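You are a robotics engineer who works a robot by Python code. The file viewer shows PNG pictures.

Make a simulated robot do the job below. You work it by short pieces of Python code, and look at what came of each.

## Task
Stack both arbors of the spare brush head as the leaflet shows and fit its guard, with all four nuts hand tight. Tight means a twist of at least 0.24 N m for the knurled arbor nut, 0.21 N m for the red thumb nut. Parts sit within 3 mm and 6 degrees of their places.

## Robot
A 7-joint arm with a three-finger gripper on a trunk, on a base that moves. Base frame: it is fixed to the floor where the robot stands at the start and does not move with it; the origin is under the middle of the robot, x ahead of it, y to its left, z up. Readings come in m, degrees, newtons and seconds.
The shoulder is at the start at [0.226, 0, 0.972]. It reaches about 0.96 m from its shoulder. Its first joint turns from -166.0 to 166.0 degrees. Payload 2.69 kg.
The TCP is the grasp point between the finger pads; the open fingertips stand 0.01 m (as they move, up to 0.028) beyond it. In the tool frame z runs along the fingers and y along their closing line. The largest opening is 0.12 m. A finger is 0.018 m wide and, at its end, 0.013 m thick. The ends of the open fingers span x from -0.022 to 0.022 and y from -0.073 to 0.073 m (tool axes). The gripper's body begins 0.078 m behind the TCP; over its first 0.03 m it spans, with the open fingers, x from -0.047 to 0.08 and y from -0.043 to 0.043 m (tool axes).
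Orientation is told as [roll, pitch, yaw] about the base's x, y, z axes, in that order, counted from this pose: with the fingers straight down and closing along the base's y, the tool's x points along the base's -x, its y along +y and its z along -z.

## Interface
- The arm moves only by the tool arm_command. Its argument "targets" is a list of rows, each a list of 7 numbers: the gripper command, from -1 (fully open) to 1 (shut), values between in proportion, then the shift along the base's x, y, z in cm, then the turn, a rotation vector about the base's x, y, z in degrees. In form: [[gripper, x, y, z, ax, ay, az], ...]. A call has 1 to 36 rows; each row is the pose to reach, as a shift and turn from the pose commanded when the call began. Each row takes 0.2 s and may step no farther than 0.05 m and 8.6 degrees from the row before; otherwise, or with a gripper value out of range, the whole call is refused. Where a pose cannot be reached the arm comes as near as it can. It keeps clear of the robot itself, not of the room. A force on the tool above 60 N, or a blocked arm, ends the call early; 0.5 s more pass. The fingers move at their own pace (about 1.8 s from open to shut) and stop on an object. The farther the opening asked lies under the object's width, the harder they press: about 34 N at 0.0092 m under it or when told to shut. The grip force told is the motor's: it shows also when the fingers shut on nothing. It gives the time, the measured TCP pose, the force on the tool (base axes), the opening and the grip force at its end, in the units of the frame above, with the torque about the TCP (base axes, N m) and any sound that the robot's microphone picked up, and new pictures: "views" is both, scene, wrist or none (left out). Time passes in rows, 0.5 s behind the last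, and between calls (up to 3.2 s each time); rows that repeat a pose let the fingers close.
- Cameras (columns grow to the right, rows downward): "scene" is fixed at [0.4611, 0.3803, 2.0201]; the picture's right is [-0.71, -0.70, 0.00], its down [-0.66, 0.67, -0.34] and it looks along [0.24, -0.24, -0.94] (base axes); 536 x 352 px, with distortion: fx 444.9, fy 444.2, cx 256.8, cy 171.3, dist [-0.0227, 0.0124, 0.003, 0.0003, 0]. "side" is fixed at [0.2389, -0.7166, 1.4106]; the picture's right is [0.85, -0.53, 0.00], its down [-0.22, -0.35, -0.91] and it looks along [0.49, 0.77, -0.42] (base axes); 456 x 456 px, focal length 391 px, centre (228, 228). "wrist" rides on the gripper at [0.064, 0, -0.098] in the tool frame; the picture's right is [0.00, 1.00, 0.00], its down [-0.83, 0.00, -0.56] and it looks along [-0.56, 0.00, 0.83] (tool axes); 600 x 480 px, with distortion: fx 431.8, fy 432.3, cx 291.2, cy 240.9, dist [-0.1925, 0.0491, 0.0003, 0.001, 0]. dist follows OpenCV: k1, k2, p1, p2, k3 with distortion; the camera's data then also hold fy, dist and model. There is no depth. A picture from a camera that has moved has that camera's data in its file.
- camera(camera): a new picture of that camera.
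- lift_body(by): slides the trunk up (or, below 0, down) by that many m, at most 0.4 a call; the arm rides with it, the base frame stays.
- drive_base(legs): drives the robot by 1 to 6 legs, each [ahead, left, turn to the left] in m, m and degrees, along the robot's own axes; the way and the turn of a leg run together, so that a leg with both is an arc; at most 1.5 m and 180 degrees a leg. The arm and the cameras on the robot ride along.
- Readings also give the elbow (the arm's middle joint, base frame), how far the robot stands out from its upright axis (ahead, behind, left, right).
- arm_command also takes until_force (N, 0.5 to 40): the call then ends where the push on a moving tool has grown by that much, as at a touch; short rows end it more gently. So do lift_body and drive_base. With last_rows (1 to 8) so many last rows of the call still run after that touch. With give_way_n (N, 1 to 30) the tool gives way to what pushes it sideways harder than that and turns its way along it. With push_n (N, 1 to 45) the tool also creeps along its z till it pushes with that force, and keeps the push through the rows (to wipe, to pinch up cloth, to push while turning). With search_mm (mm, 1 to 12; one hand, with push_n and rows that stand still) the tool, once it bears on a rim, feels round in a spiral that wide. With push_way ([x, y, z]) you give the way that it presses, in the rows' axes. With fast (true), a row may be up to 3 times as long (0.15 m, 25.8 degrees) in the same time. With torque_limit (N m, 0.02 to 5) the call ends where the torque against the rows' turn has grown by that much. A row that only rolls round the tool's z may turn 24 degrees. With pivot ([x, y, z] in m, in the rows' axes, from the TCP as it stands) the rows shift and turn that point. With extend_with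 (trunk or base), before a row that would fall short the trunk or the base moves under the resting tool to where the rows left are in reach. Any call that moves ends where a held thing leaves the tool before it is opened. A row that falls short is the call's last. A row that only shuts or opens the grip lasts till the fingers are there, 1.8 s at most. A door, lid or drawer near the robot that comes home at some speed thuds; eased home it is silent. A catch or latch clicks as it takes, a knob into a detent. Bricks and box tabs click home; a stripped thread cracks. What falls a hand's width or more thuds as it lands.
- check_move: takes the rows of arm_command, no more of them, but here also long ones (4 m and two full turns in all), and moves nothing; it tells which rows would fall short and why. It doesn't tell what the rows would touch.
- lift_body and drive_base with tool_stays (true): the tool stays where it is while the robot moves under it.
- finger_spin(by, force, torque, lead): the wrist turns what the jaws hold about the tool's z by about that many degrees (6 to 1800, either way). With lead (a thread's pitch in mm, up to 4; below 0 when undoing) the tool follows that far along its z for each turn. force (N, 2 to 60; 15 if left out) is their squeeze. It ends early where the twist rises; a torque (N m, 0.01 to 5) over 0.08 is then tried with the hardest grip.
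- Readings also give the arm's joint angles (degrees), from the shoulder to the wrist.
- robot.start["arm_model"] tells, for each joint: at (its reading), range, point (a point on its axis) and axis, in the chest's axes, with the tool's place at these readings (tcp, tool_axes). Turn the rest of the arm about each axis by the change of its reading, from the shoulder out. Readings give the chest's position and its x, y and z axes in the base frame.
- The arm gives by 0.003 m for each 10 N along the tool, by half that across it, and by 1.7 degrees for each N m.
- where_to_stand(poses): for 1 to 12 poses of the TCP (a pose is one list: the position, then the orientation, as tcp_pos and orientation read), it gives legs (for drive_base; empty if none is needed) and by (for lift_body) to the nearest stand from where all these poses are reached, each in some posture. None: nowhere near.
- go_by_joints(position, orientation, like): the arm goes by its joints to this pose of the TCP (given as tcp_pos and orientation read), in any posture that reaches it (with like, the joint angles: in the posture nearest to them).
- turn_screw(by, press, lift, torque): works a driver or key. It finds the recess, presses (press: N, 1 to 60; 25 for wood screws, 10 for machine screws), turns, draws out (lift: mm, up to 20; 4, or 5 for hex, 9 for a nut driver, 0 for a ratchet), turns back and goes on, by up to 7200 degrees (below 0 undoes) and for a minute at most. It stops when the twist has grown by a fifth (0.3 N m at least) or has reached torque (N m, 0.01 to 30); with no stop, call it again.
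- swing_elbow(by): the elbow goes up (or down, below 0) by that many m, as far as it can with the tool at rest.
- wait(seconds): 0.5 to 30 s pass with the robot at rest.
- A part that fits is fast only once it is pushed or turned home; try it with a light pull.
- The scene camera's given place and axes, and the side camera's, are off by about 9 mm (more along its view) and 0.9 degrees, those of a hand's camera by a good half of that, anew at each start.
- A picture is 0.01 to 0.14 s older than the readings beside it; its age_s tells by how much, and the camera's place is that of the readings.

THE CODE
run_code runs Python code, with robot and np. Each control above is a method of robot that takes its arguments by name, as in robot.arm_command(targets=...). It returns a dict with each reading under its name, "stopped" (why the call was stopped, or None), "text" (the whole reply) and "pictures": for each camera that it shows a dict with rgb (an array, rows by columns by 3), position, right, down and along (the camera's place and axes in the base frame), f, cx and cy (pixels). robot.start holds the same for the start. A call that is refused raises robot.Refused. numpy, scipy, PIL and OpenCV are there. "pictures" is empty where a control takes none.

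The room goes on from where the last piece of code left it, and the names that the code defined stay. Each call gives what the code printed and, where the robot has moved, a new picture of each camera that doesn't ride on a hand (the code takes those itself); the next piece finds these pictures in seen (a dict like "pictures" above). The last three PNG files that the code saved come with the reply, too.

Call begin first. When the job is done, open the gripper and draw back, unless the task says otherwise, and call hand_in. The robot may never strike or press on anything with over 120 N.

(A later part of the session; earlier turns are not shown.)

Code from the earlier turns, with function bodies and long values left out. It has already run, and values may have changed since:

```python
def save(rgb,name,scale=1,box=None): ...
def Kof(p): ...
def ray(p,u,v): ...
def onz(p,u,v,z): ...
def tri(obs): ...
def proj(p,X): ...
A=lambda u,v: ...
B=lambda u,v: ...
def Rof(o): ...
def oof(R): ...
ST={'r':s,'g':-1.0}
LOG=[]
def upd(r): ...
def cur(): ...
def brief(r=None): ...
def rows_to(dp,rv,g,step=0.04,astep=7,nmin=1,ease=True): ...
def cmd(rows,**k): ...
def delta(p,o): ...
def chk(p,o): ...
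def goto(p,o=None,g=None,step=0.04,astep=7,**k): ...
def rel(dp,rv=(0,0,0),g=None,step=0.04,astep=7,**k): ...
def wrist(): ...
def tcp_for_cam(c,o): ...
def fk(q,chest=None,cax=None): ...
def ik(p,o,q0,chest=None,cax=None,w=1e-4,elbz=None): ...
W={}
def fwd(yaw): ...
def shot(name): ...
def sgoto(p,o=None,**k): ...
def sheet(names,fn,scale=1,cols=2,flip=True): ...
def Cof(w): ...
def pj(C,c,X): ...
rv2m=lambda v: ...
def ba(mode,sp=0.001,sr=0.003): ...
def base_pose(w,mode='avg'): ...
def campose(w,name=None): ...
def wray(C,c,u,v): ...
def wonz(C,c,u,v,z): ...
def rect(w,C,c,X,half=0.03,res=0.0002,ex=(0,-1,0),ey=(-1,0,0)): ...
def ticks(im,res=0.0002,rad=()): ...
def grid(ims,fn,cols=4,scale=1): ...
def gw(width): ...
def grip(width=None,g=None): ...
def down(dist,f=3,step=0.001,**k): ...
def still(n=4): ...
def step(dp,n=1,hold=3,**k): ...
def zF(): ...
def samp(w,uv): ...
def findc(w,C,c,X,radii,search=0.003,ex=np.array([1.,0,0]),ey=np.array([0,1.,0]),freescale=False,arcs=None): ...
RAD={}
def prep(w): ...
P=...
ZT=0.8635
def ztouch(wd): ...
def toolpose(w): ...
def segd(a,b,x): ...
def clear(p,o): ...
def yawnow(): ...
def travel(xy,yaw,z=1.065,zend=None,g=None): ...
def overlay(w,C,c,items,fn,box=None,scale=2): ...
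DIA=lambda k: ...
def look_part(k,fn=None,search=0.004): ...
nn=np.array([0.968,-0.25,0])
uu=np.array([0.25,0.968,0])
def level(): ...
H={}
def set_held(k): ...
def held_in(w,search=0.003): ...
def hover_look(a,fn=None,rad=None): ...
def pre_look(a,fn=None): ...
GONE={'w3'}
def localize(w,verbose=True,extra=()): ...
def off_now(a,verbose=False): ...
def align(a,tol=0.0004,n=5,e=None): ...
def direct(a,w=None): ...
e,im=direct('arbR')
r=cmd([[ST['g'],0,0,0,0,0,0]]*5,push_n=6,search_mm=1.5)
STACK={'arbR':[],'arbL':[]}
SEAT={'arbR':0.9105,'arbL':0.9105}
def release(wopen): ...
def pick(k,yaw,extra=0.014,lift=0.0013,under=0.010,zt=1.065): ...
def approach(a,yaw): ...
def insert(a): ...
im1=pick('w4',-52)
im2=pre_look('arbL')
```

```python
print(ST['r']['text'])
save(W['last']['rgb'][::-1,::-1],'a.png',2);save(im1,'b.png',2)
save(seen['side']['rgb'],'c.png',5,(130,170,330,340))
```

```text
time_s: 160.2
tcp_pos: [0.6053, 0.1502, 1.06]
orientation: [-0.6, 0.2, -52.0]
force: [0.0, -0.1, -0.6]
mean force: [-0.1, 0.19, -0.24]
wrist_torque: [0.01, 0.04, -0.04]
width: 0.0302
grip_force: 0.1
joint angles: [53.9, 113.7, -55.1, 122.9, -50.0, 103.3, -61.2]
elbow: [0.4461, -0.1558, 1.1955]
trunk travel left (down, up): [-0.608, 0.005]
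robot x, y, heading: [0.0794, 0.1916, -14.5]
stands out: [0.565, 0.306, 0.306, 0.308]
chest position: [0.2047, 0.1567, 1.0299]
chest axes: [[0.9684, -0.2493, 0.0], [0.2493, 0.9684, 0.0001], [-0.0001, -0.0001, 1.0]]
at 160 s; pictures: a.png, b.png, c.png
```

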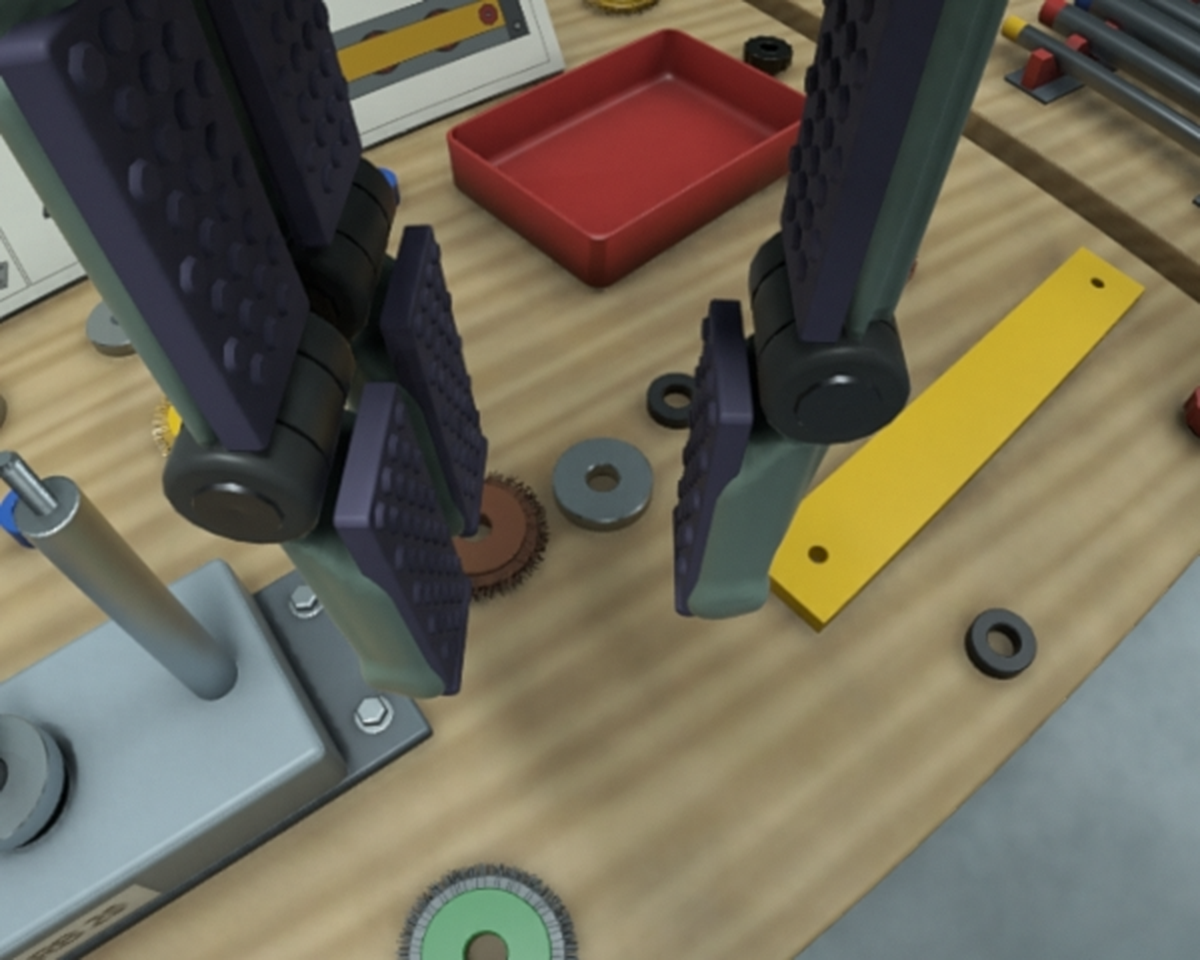

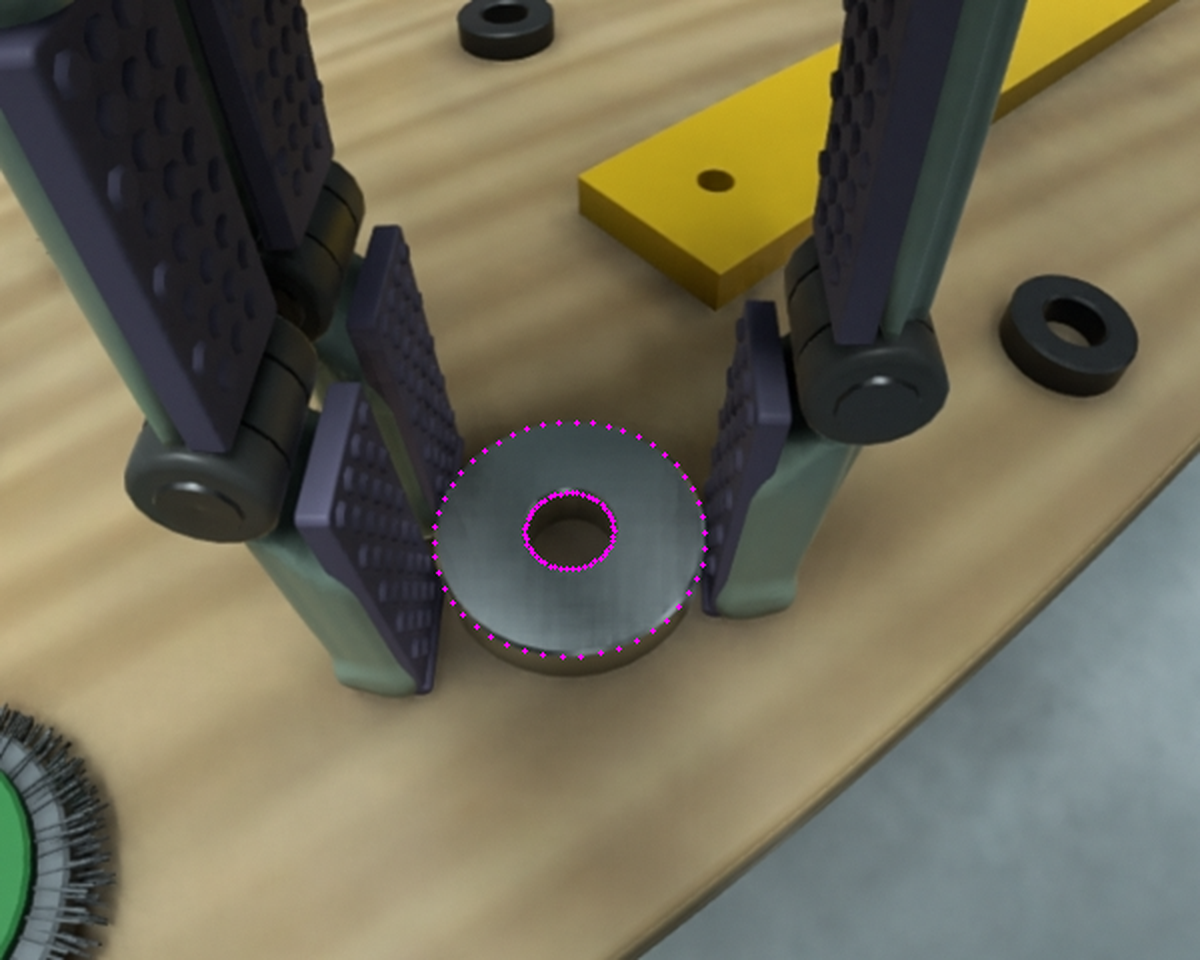

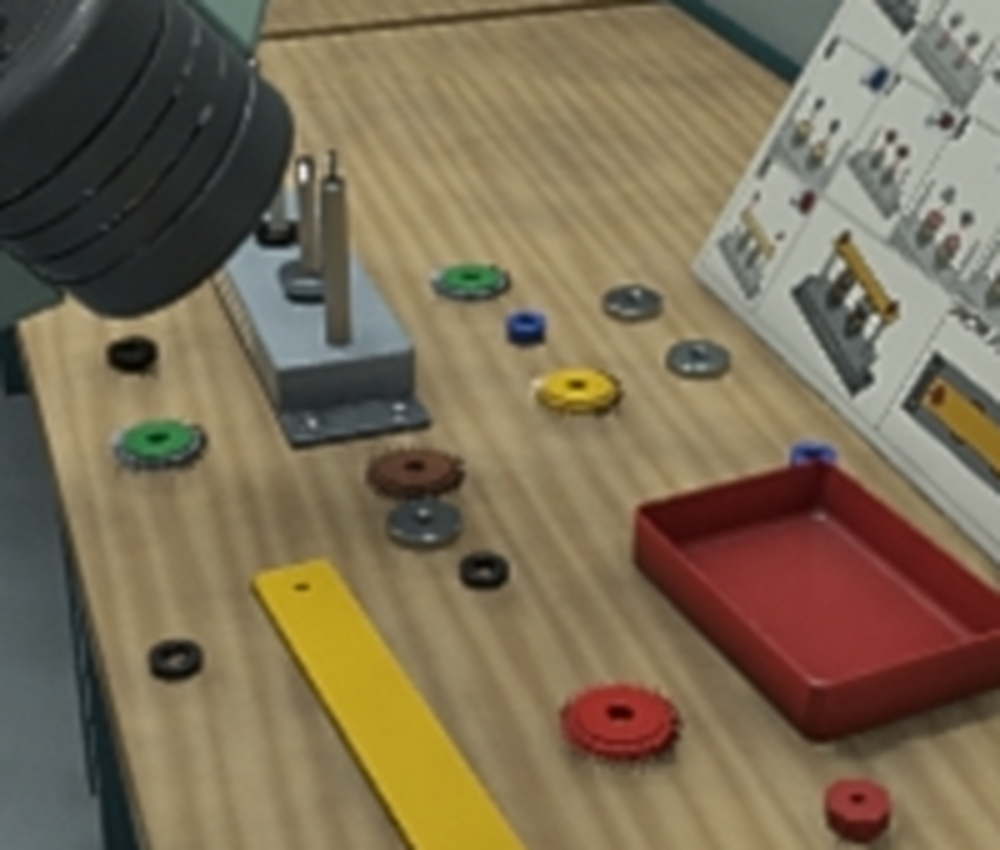

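```python
def upd(r):
    if 'tcp_pos' in r: ST['r']=r
    LOG.append(r['text'])
    for l in r['text'].split('\n'):
        if any(x in l for x in('sound','heard','thud','click','crack','left the','leaves','short')): print('!!',l)
    return r
def smooth_rows(dp,rv,g,step=0.025,astep=6):
    n=max(2,int(np.ceil(1.5*np.linalg.norm(dp)/step)),int(np.ceil(1.5*np.linalg.norm(rv)/astep)));n=min(n,36)
    t=np.arange(1,n+1)/n;s_=t*t*(3-2*t)
    return [[g,*(np.array(dp)*100*x),*(np.array(rv)*x)] for x in s_]
def sgoto(p,o=None,g=None,step=0.025,astep=6,**k):
    dp,rv=delta(p,o);g=ST['g'] if g is None else g
    rows=[[float(x) for x in q] for q in smooth_rows(dp,rv,g,step,astep)]
    c=robot.check_move(targets=rows)
    if 'every row is in reach' not in c['text']:
        print('NOT OK',np.round(p,3),o,c['text']);raise RuntimeError('reach')
    r=cmd(rows,**k)
    if r['stopped'] and 'until_force' not in k: print(r['text']);raise RuntimeError('stopped')
    return r
def rel(dp,rv=(0,0,0),g=None,step=0.025,astep=6,**k):
    r=cmd(smooth_rows(np.array(dp,float),np.array(rv,float),ST['g'] if g is None else g,step,astep),**k)
    if r['stopped'] and 'until_force' not in k: print(r['text']);raise RuntimeError('stopped')
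    return r
w=W['last'];C,c=campose(w);X=wonz(C,c,599-603/2,479-477/2,0.8716);print(X)
P['w4']=X;GONE.add('w4')
sgoto([X[0]-0.012,X[1]-0.045,1.0],[0,0,-104],g=gw(0.08))
sgoto([X[0]+0.008,X[1]+0.03,0.96],[0,0,-104])
w=shot('last');C,c=campose(w);its=[]
for k in('w4','brown','blk1'):
    f=findc(w,C,c,P[k],RAD[k],0.010);print(k,f[0].round(4),round(f[1],2),'moved',((f[0]-P[k])*1000).round(1));its.append((f[0],f[2],(255,0,255)))
overlay(w,C,c,its,'a.png')
```

```text
[0.68054414 0.04905942 0.8716    ]
w4 [0.6813 0.049  0.8716] 0.98 moved [ 0.8 -0.1  0. ]
brown [0.7042 0.0975 0.8724] 0.82 moved [5.4 1.6 0. ]
blk1 [ 0.6838 -0.0037  0.8711] 0.6 moved [-0.7  0.   0. ]
at 166 s; pictures: scene, side, a.png
```

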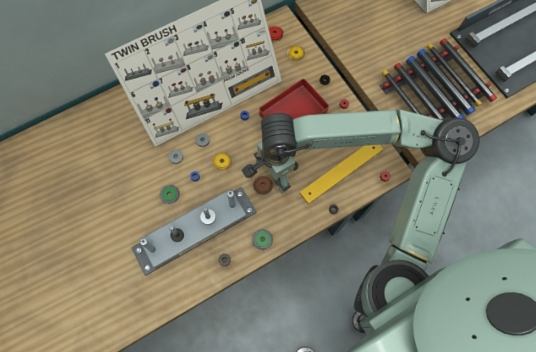

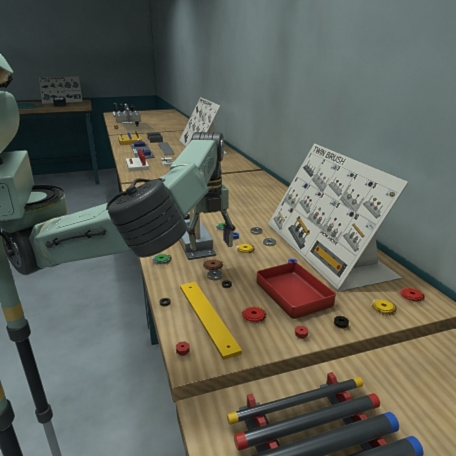

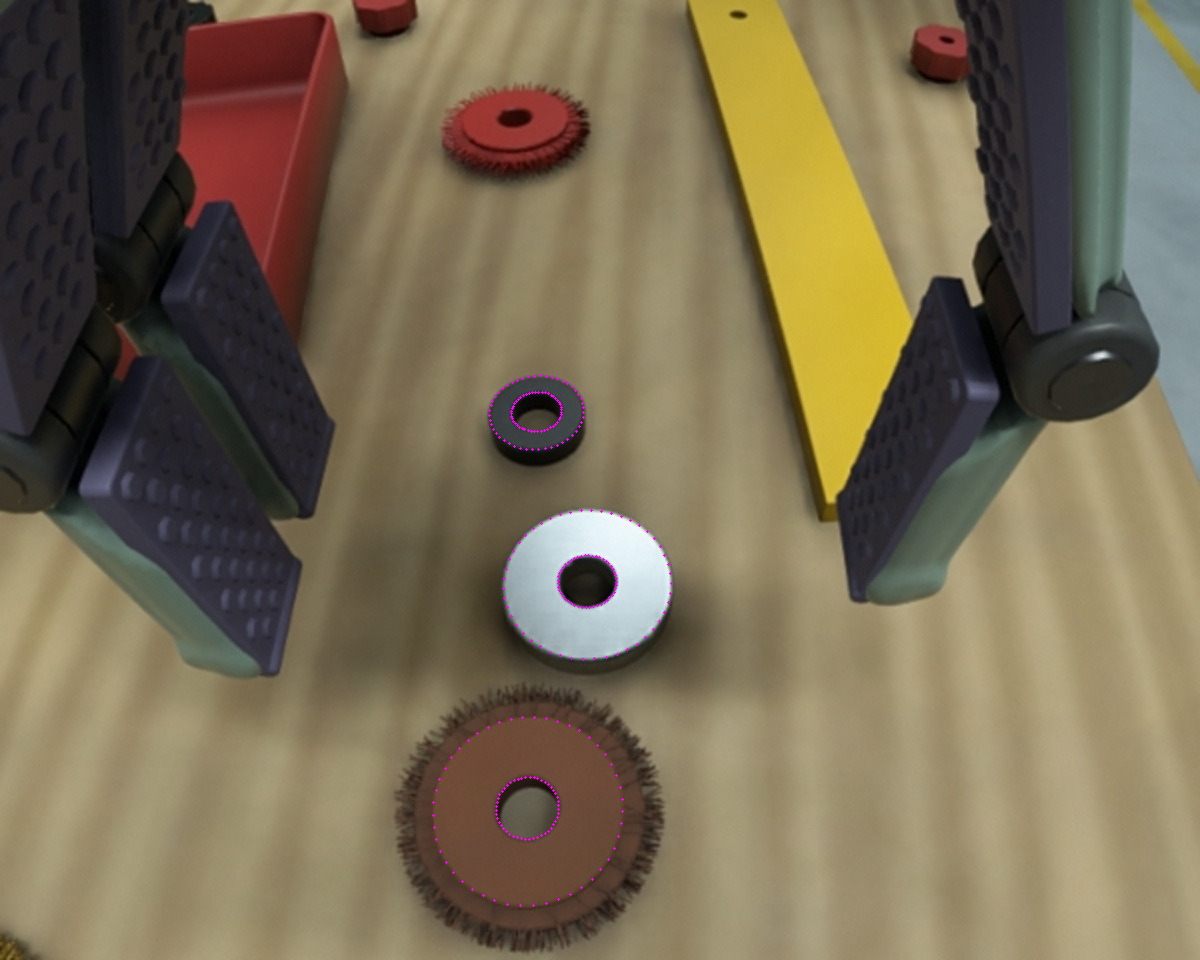

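```python
P['w4']=np.array([0.6816,0.049,0.8716]);P['brown']=np.array([0.7046,0.0975,0.8724]);GONE.add('brown')
for k in ('w1','w2','w3','w4'): RAD[k]=[0.0069,0.01935]
def heldline(tag=''):
    w=shot('last');fh,loc=held_in(w,0.004)
    print(tag,'held',(loc*1000).round(2),round(fh[1],2),(fh[2]*1000).round(2),'w',ST['r']['width'],'g',ST['r']['grip_force'],'F',ST['r']['force'])
    return np.ascontiguousarray(w['rgb'][::-1,::-1][190:370,190:390])
def goto_grasp(k,yaw,extra=0.014,lift=0.0008,zt=1.065):
    D=DIA(k)
    travel(P[k][:2],yaw,z=zt,g=gw(D+extra))
    sgoto([*P[k][:2],0.912],[0,0,yaw])
    f,d=look_part(k);assert f[1]>0.4 and np.hypot(*d[:2])<0.006
    rel([d[0],d[1],-0.008],level())
    f,d=look_part(k)
    if np.hypot(*d[:2])>0.0007: step([d[0],d[1],0],hold=1)
    r=down(0.022,3,0.001);print('touch',r['stopped'] is not None,zF())
    assert r['stopped'] and abs(r['tcp_pos'][2]-ztouch(D+extra))<0.003
    step([0,0,lift],hold=1)
    return look_part(k)
def close_on(k,under=0.010):
    D=DIA(k)
    grip(D-under);still(1)
    w=shot('last');GONE.add(k);localize(w,False);set_held(k);fh,loc=held_in(w);H['xy']=loc[:2]
    H['w']=ST['r']['width'];H['th']=P[k][2]-ZT;print('zbot',round(H['zbot'],4))
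    return heldline('closed')
f,d=goto_grasp('w4',-104,zt=0.96)
ims=[close_on('w4')]
rel([0,0,0.005]);ims.append(heldline('lifted'))
upd(robot.wait(seconds=4));ims.append(heldline('4s'))
upd(robot.wait(seconds=8));ims.append(heldline('12s'))
grid(ims,'a.png',2,3)
```

```text
w4 seen [0.6821 0.0498 0.8716] q 1.0 r [ 6.9 19.5] rel tool mm [  0.8   1.4 -41.3]
w4 seen [0.6819 0.0489 0.8716] q 0.99 r [ 6.9 19.6] rel tool mm [  0.2  -1.3 -34.1]
touch True (0.8881, np.float64(0.8868), [-0.7, -0.3, -0.2])
w4 seen [0.6821 0.0496 0.8716] q 1.0 r [ 6.9 19.6] rel tool mm [  0.    0.6 -17.8]
zbot 0.0256
closed held [ 0.76  0.47 17.53] 0.99 [ 6.9  19.54] w 0.0395 g 27.6 F [-0.2, -0.2, -0.4]
lifted held [ 0.76  0.48 17.53] 1.0 [ 6.9  19.54] w 0.0395 g 27.3 F [0.3, -0.3, -0.5]
4s held [ 0.75  0.47 17.53] 0.99 [ 6.9  19.53] w 0.0395 g 27.2 F [0.7, 0.5, -0.5]
12s held [ 0.74  0.48 17.53] 0.99 [ 6.91 19.53] w 0.0395 g 27.5 F [0.0, 0.2, -1.0]
at 192 s; pictures: scene, side, a.png
```

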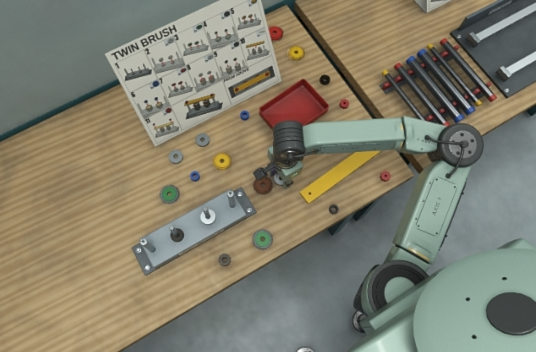

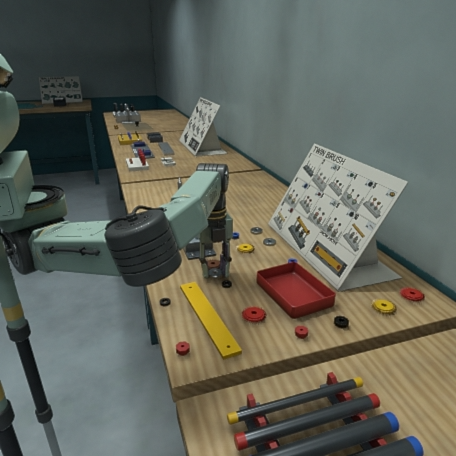

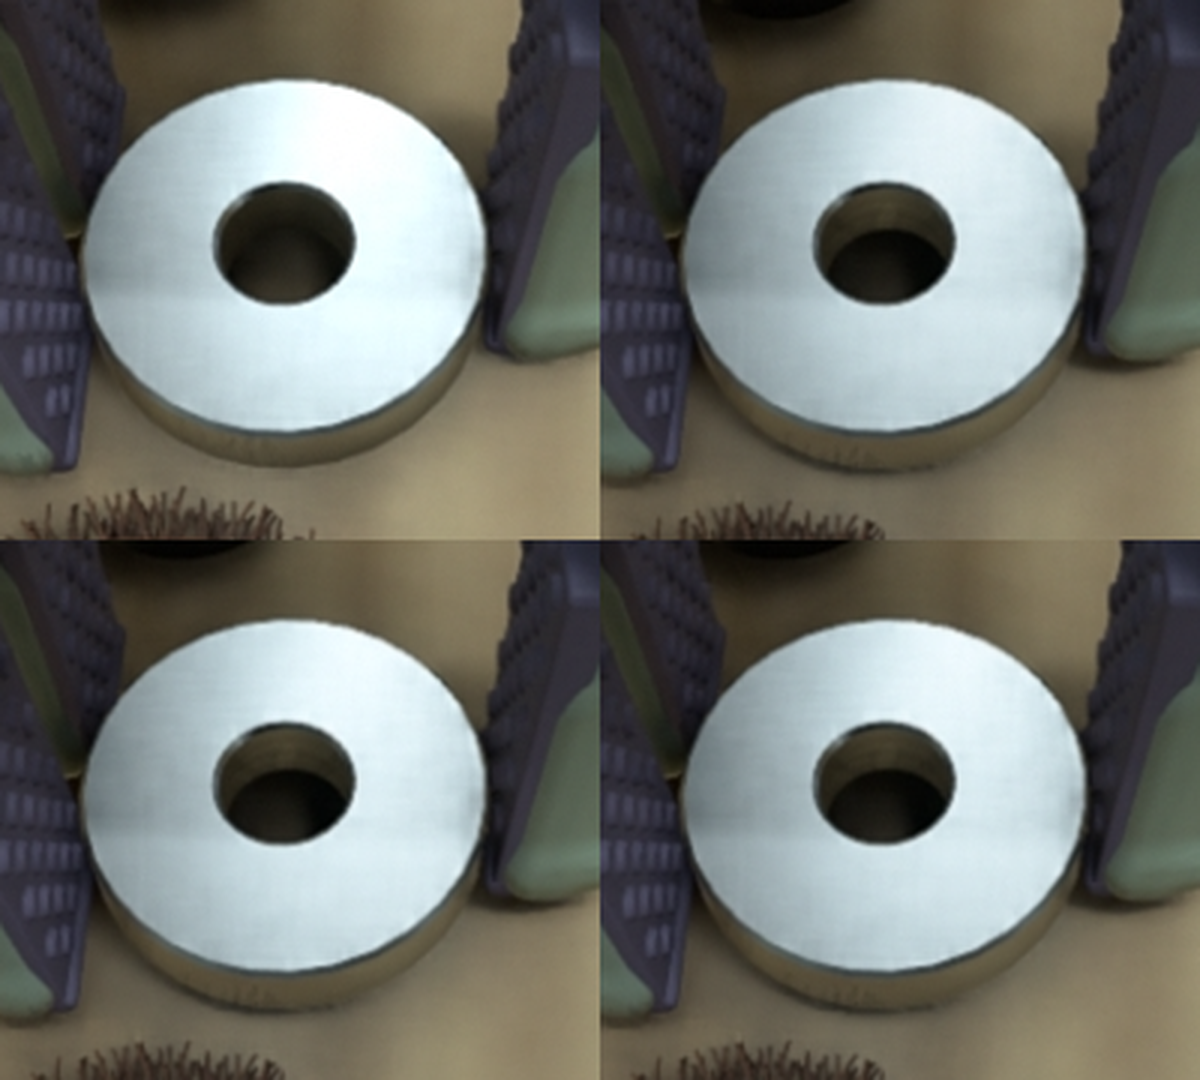

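```python
rel([0,0,0.010]);rel(0.06*nn);ims=[heldline('moved')]
g=ST['g'];v=3.0*nn
r=cmd([[g,*v,0,0,0],[g,0,0,0,0,0,0],[g,*(-v),0,0,0],[g,0,0,0,0,0,0]]);print(r['stopped']);ims.append(heldline('shake y'))
v=2.0*uu
r=cmd([[g,*v,0,0,0],[g,0,0,0,0,0,0],[g,*v,0,0,0],[g,0,0,0,0,0,0]]);print(r['stopped']);ims.append(heldline('shake x'))
r=cmd([[g,0,0,1.5,0,0,0],[g,0,0,0,0,0,0],[g,0,0,1.5,0,0,0],[g,0,0,0,0,0,0]]);print(r['stopped']);ims.append(heldline('shake z'))
grid(ims,'a.png',2,3)
```

```text
moved held [ 0.75  0.47 17.53] 1.0 [ 6.92 19.53] w 0.0395 g 27.8 F [-1.0, 0.0, -0.9]
None
shake y held [ 0.75  0.47 17.53] 1.0 [ 6.93 19.52] w 0.0395 g 27.4 F [0.7, 0.2, -0.8]
None
shake x held [ 0.74  0.47 17.53] 0.99 [ 6.93 19.52] w 0.0395 g 27.8 F [0.6, -0.6, -0.5]
None
shake z held [ 0.74  0.47 17.53] 0.99 [ 6.92 19.52] w 0.0395 g 27.8 F [0.0, -0.5, 0.1]
at 199 s; pictures: scene, side, a.png
```

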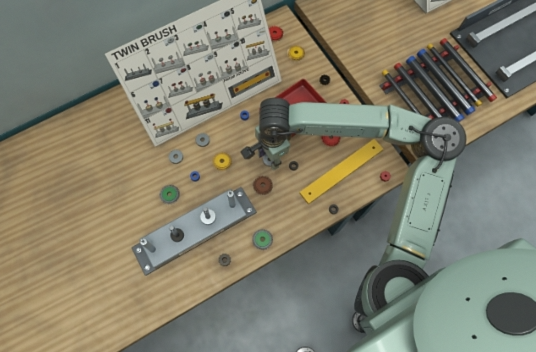

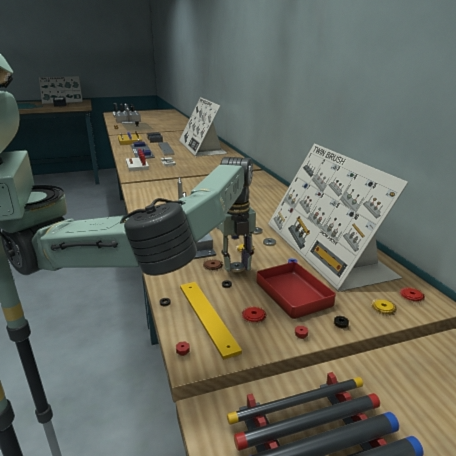

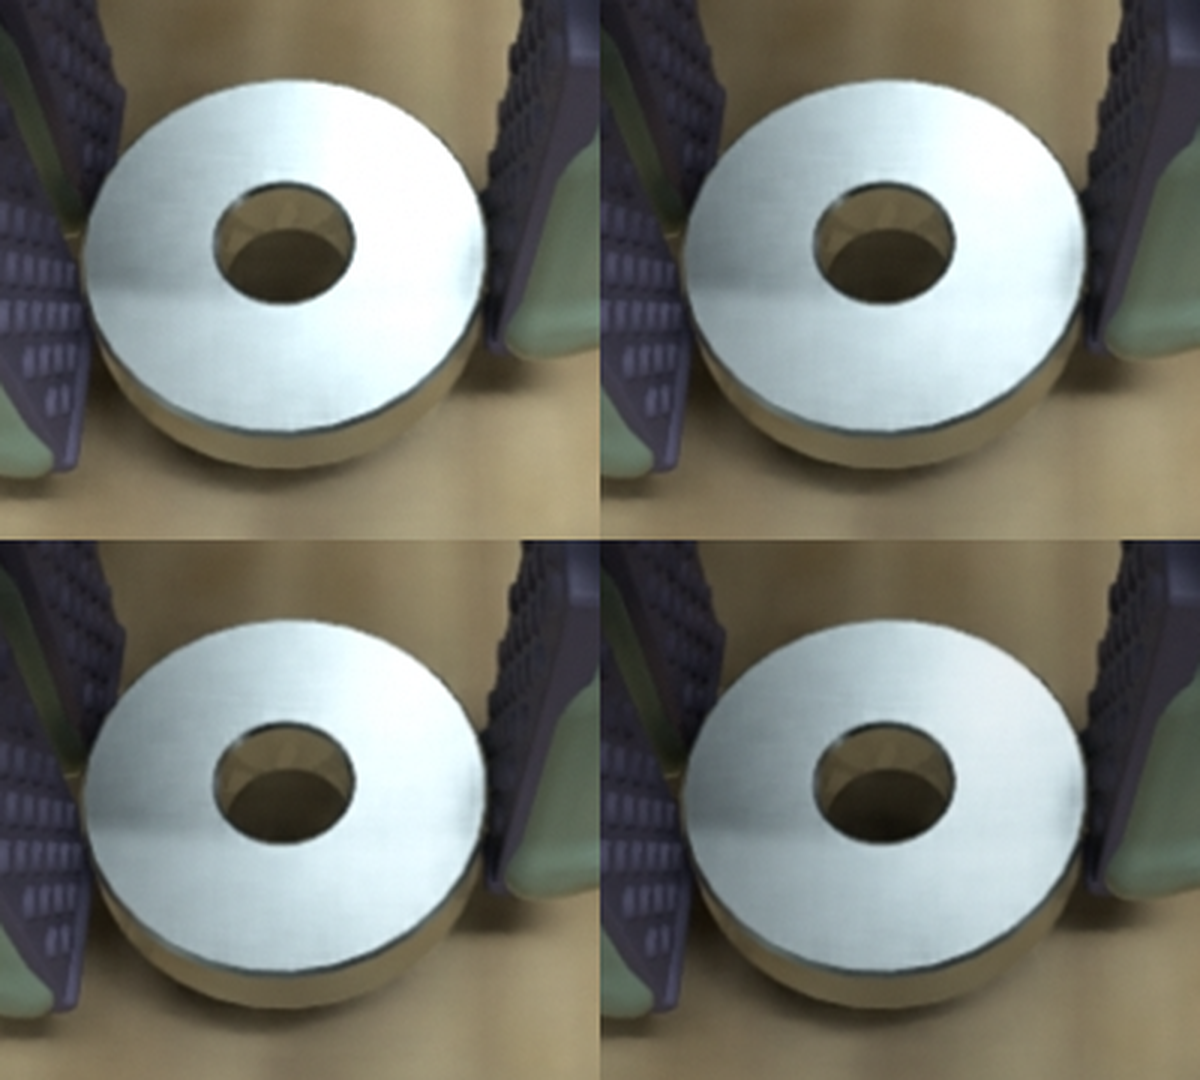

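```python
def holding():
    r=ST['r']
    if not(r['grip_force']>10 and abs(r['width']-H['w'])<0.0025): print(r['text']);raise RuntimeError('lost')
def approach(a,yaw):
    print('clear',clear([*P[a][:2],SEAT[a]+0.025],[0,0,yaw]))
    p,_=cur();sgoto([p[0],p[1],1.06],step=0.02);holding()
    sgoto([*(P[a][:2]+0.027*fwd(yaw)[:2]),1.06],[0,0,yaw],step=0.02,astep=5);holding()
    d,qa,qh=hover_look(a);assert qh>0.45
    if qa<0.55: d=off_now(a)
    rel([d[0],d[1],0],level(),step=0.015);rel([0,0,d[2]+0.003],step=0.015)
    e=align(a,0.0007,4)
    return e
e=approach('arbL',-52);im2=pre_look('arbL');save(im2,'b.png');brief()
```

```text
clear (np.float64(0.086), array([ 10., 107., -84.,  98., -72.,  94., -54.]), np.float64(0.0), array([0.627, 0.02 , 1.138]))
held [ 0.1  0.3 17.5] q 0.63 [ 6.9 19.3] | tip vs map [0.4 0.1 0. ] q 0.81 [4.9]
 off [-0.86 -0.76 -3.29]
 off [-0.08 -0.46 -3.15]
by readings: tip - part bottom [ 0.3 -0.7 -2.7]
t 211.5 tcp [0.7557, 0.3564, 1.0197] ori [-0.1, 0.0, -51.8] F [0.5, 0.9, -0.7] T [0.02, 0.02, 0.02] w 0.0388 g 27.0 elb [0.6094, 0.0311, 1.1802] stop None
at 212 s; pictures: scene, side, b.png
```

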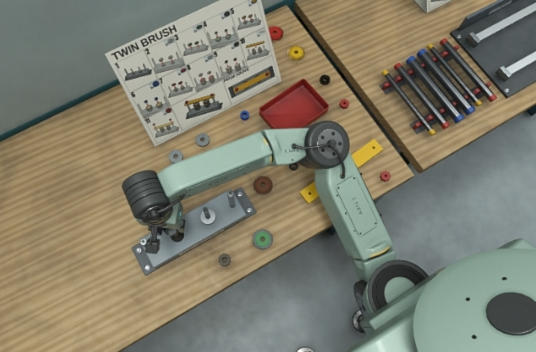

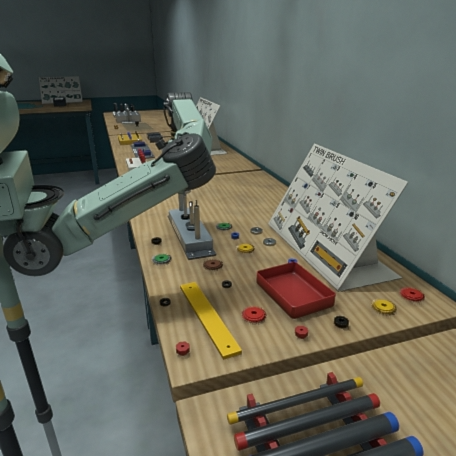

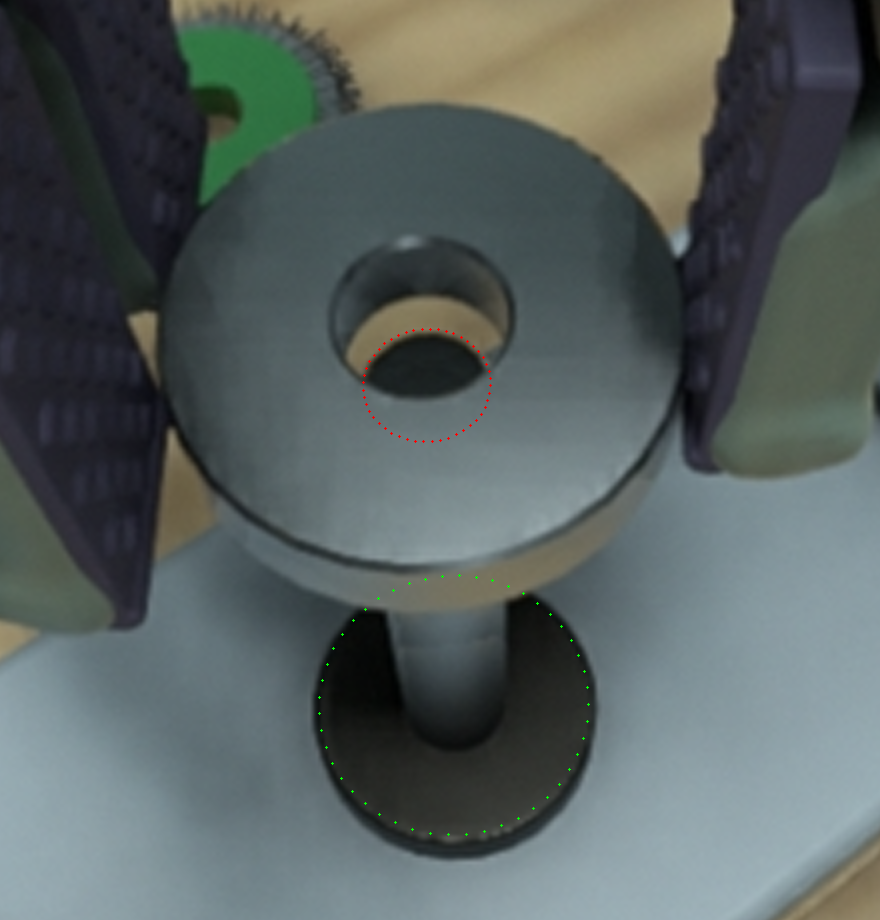

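```python
zb,im=insert('arbL');save(im,'a.png',2)
```

```text
entry True 0.9821
search ['the tool went since the first touch: [0.0008, 0.0001, -0.0682]'] None 0.9132 [0.4, 0.6, -0.9]
slide True 0.9136 [1.0, -0.2, 0.5]
search ['the tool went since the first touch: [0.0009, 0.0005, 0.0002]'] stopped in row 5: it sank and bears again, or is held from two sides; the commanded pose is now the measured one 0.9127 [-0.6, -1.1, 0.0]
seat expected 0.9105 got 0.9127 held now [-0.   0.3 17.5] 0.71 w 0.0388 F [-1.6, 0.5, -0.9]
at 231 s; pictures: scene, side, a.png
```

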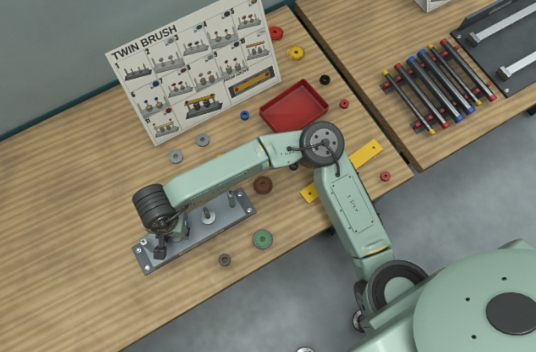

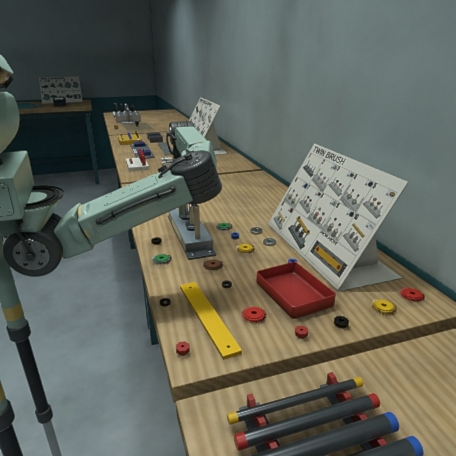

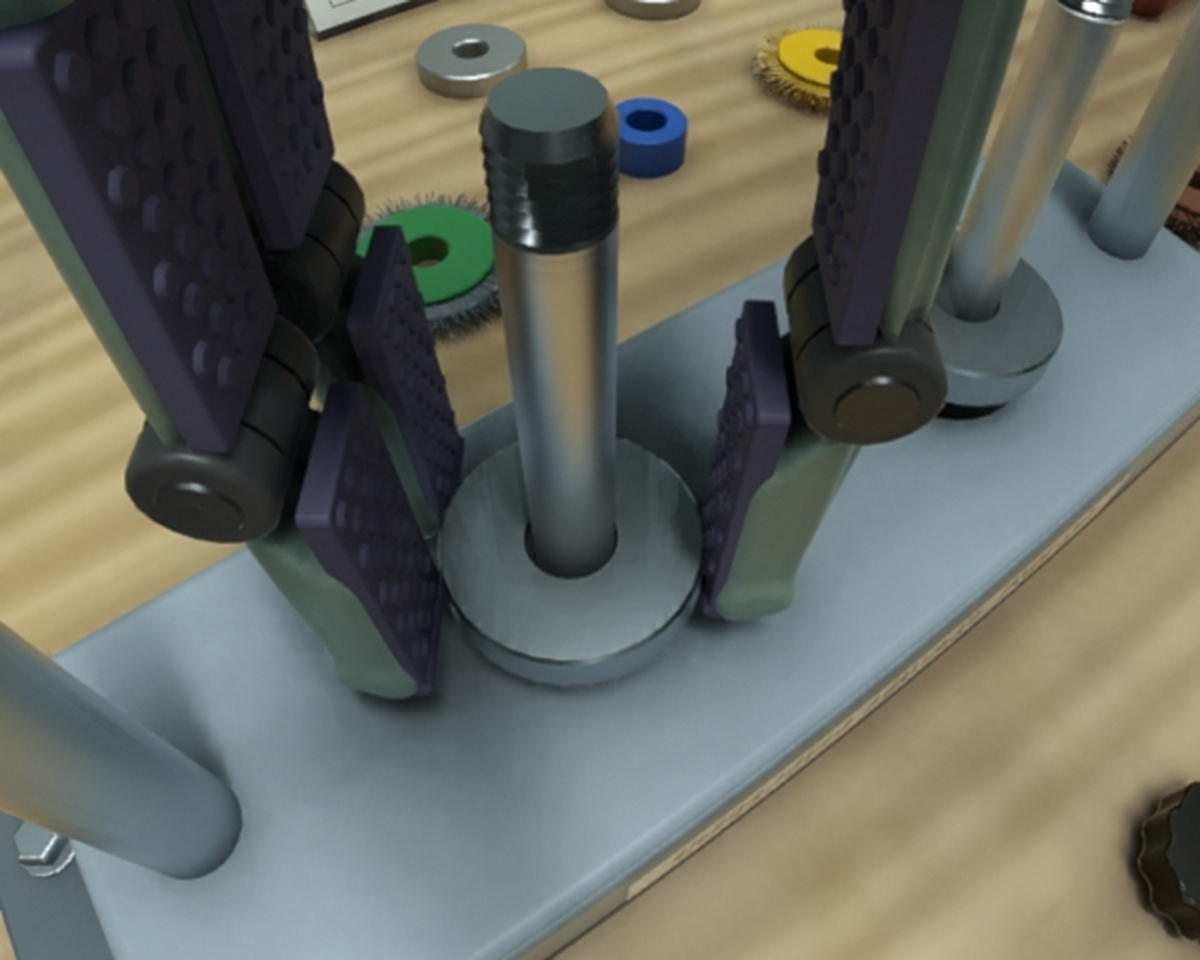

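```python
W['thrL']=W['last']
for t in LOG[-24:]:
    d=dict(l.split(': ',1) for l in t.split('\n') if ': ' in l)
    print(d['time_s'],d['tcp_pos'],d['orientation'],d['width'],d['grip_force'],d['joint angles'],d['chest position'])
release(0.049);brief()
STACK['arbL'].append('w4');SEAT['arbL']+=0.008
grid([np.ascontiguousarray(W[n]['rgb'][::-1,::-1][10:140,220:330]) for n in('thrR','thrL')],'a.png',2,6)
```

```text
191.6 [0.6824, 0.049, 0.8928] [0.5, 0.1, -104.4] 0.0395 27.5 [62.2, 105.2, -81.8, 123.9, -73.1, 88.0, -27.5] [0.2038, 0.1567, 1.0292]
192.3 [0.6814, 0.0474, 0.9035] [0.5, 0.0, -104.4] 0.0395 28.1 [62.5, 105.8, -80.4, 123.5, -71.9, 88.8, -27.8] [0.2037, 0.1567, 1.0293]
193.4 [0.7401, 0.0331, 0.9032] [0.3, -0.2, -104.4] 0.0395 27.9 [56.1, 105.3, -83.8, 111.8, -73.8, 89.8, -33.5] [0.2039, 0.1567, 1.0292]
193.9 [0.7396, 0.0334, 0.9036] [0.5, -0.2, -104.4] 0.0395 27.8 [56.2, 105.4, -83.7, 112.1, -73.9, 89.7, -33.3] [0.2038, 0.1567, 1.0292]
195.2 [0.7398, 0.0331, 0.9036] [0.4, -0.2, -104.4] 0.0395 27.7 [56.1, 105.5, -83.8, 111.9, -73.8, 89.7, -33.5] [0.2036, 0.1568, 1.0293]
195.7 [0.7402, 0.0319, 0.9027] [0.5, -0.2, -104.4] 0.0395 27.4 [56.2, 105.5, -83.7, 112.1, -73.8, 89.7, -33.4] [0.2038, 0.1567, 1.0293]
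196.9 [0.7402, 0.0316, 0.9033] [0.5, -0.1, -104.4] 0.0395 27.5 [56.2, 105.4, -83.7, 111.8, -73.8, 89.7, -33.6] [0.2039, 0.1569, 1.0292]
197.4 [0.7399, 0.0311, 0.9033] [0.5, -0.2, -104.4] 0.0395 27.8 [56.2, 105.5, -83.8, 111.9, -73.8, 89.7, -33.6] [0.2038, 0.1567, 1.0292]
198.6 [0.7397, 0.0324, 0.9016] [0.4, -0.1, -104.3] 0.0395 27.1 [56.1, 105.4, -84.0, 112.0, -74.0, 89.5, -33.4] [0.2036, 0.1568, 1.0293]
199.1 [0.7397, 0.0324, 0.9018] [0.5, 0.0, -104.4] 0.0395 27.8 [56.1, 105.4, -83.9, 112.0, -73.9, 89.5, -33.4] [0.2038, 0.1567, 1.0292]
201.7 [0.7399, 0.0345, 1.0611] [0.4, -0.1, -104.4] 0.0395 27.6 [54.7, 115.9, -70.6, 99.0, -61.0, 102.9, -37.9] [0.2038, 0.1568, 1.0292]
206.6 [0.7736, 0.3327, 1.0605] [-0.1, 0.0, -51.7] 0.0388 26.8 [10.4, 116.0, -76.9, 85.1, -64.5, 103.9, -61.8] [0.2038, 0.1568, 1.0292]
207.1 [0.7734, 0.3325, 1.0606] [-0.1, 0.0, -51.8] 0.0388 26.5 [10.4, 116.0, -76.9, 85.2, -64.5, 103.9, -61.7] [0.2038, 0.1568, 1.0292]
208.1 [0.7566, 0.356, 1.0607] [-0.1, 0.0, -51.8] 0.0388 26.7 [8.1, 116.6, -77.0, 86.2, -63.7, 103.4, -58.3] [0.2038, 0.1567, 1.0292]
209.5 [0.7566, 0.356, 1.0202] [-0.1, 0.0, -51.8] 0.0388 26.1 [9.2, 113.6, -79.0, 90.8, -65.9, 99.8, -56.7] [0.2038, 0.1567, 1.0292]
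210.0 [0.7566, 0.3561, 1.0203] [-0.1, 0.0, -51.8] 0.0388 26.1 [9.2, 113.6, -79.0, 90.7, -65.9, 99.8, -56.7] [0.2038, 0.1568, 1.0292]
210.5 [0.7556, 0.3564, 1.0197] [-0.1, 0.0, -51.8] 0.0388 26.2 [9.4, 113.6, -79.0, 91.0, -65.9, 99.7, -56.7] [0.2038, 0.1567, 1.0292]
211.0 [0.7557, 0.3564, 1.0198] [-0.1, 0.0, -51.8] 0.0388 26.8 [9.4, 113.6, -79.0, 91.0, -65.9, 99.7, -56.7] [0.2038, 0.1568, 1.0292]
211.5 [0.7557, 0.3564, 1.0197] [-0.1, 0.0, -51.8] 0.0388 27.0 [9.4, 113.6, -79.0, 91.0, -65.9, 99.7, -56.7] [0.2038, 0.1568, 1.0292]
215.1 [0.7541, 0.3561, 1.0077] [-0.1, 0.0, -51.8] 0.0388 25.8 [9.8, 113.6, -80.3, 92.3, -65.9, 98.0, -56.4] [0.2034, 0.1571, 1.0292]
224.4 [0.7559, 0.3567, 0.9388] [-0.1, 0.4, -51.8] 0.0388 26.4 [10.7, 108.6, -84.8, 97.4, -70.5, 92.4, -54.6] [0.2035, 0.1572, 1.0292]
225.7 [0.7546, 0.3555, 0.9392] [0.0, 0.4, -51.8] 0.0388 26.6 [10.7, 108.6, -84.8, 97.6, -70.6, 92.2, -54.5] [0.2034, 0.1571, 1.0292]
230.6 [0.7563, 0.3567, 0.9383] [-0.6, 0.3, -51.2] 0.0388 26.6 [10.3, 108.5, -84.9, 97.0, -70.4, 92.7, -55.2] [0.2034, 0.1572, 1.0292]
231.1 [0.7563, 0.3567, 0.9383] [-0.5, 0.4, -51.2] 0.0388 26.4 [10.3, 108.5, -84.9, 97.0, -70.4, 92.7, -55.2] [0.2034, 0.1571, 1.0292]
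t 234.1 tcp [0.7554, 0.3585, 1.0651] ori [-0.4, 0.4, -51.2] F [0.1, -0.1, 0.2] T [0.01, -0.02, 0.01] w 0.0493 g 0.1 elb [0.6076, 0.0451, 1.2011] stop None
at 234 s; pictures: scene, side, a.png
```

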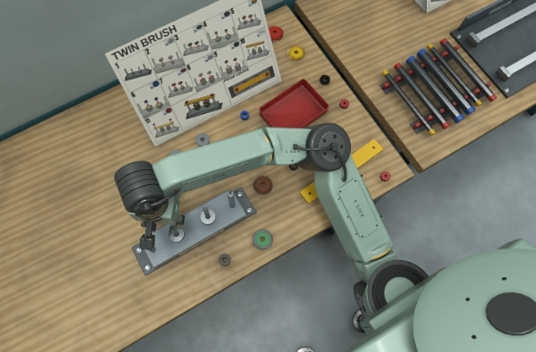

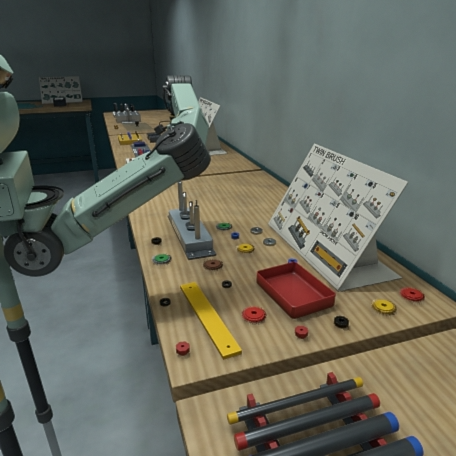

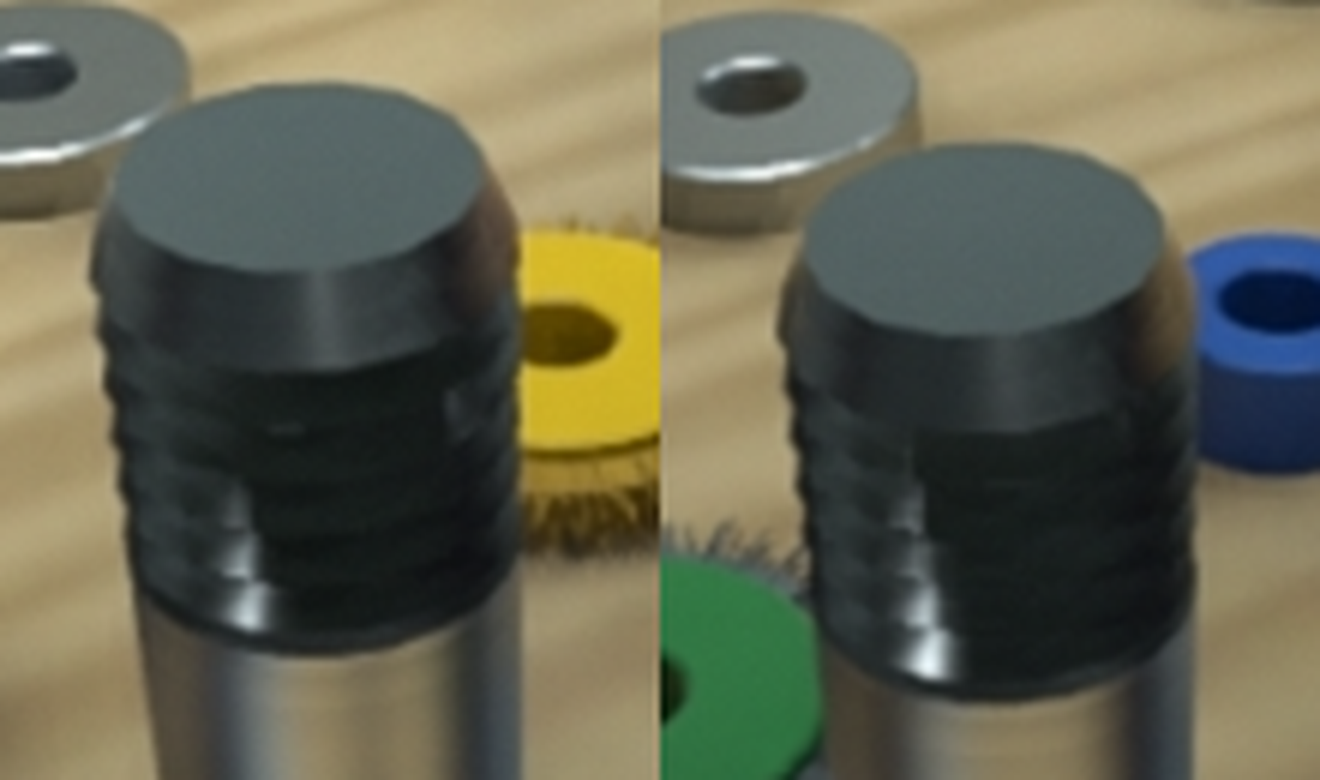

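```python
def close_on(k,force=13,first=0.003):
    D=DIA(k)
    grip(D-first);still(1);r=ST['r'];print('first close',r['width'],r['grip_force'])
    for i in range(3):
        if r['grip_force']>force-3.5: break
        wc=0.06*(1-ST['g']);wc=min(wc,r['width'])-max(0.0032,(force-max(r['grip_force'],0))/3300)
        grip(wc);still(1);r=ST['r'];print('close',round(wc,4),r['width'],r['grip_force'])
    w=shot('last');GONE.add(k);localize(w,False);set_held(k);fh,loc=held_in(w);H['xy']=loc[:2]
    H['w']=ST['r']['width'];H['th']=P[k][2]-ZT;print('zbot',round(H['zbot'],4))
    return heldline('closed')
def holding():
    r=ST['r']
    if not(r['grip_force']>5 and abs(r['width']-H['w'])<0.0025): print(r['text']);raise RuntimeError('lost')
print(clear([*P['greenA'][:2],0.889],[0,0,-104]))
f,d=goto_grasp('greenA',-104,extra=0.018)
ims=[close_on('greenA',first=0.002)]
rel([0,0,0.004]);ims.append(heldline('lifted'));brief()
save(W['last']['rgb'][::-1,::-1],'a.png',2)
```

```text
(np.float64(0.067), array([ 10., 106., -94.,  80., -74.,  89., -21.]), np.float64(0.0), array([0.631, 0.02 , 1.124]))
greenA seen [0.8659 0.2954 0.8724] q 0.74 r [ 6.4 19.9] rel tool mm [ -1.    0.  -39.1]
greenA seen [0.865  0.2951 0.8724] q 0.7 r [ 6.4 20. ] rel tool mm [ -0.6   0.2 -31.5]
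touch True (0.8857, np.float64(0.8857), [-0.1, -0.5, 0.8])
greenA seen [0.866  0.2954 0.8724] q 0.69 r [ 6.4 19.7] rel tool mm [ -0.2  -0.3 -14. ]
first close 0.0552 21.6
zbot 0.0239
closed held [-0.33 -0.03 14.95] 0.62 [ 6.36 19.66] w 0.0552 g 21.6 F [-0.1, 0.3, 2.8]
lifted held [-0.32 -0.02 14.95] 0.6 [ 6.35 19.69] w 0.0552 g 21.8 F [0.4, -0.8, -0.6]
t 250.8 tcp [0.8659, 0.2952, 0.8904] ori [-0.1, -0.1, -104.1] F [0.4, -0.8, -0.6] T [0.01, 0.0, -0.03] w 0.0552 g 21.8 elb [0.6285, 0.023, 1.1314] stop None
at 251 s; pictures: scene, side, a.png
```

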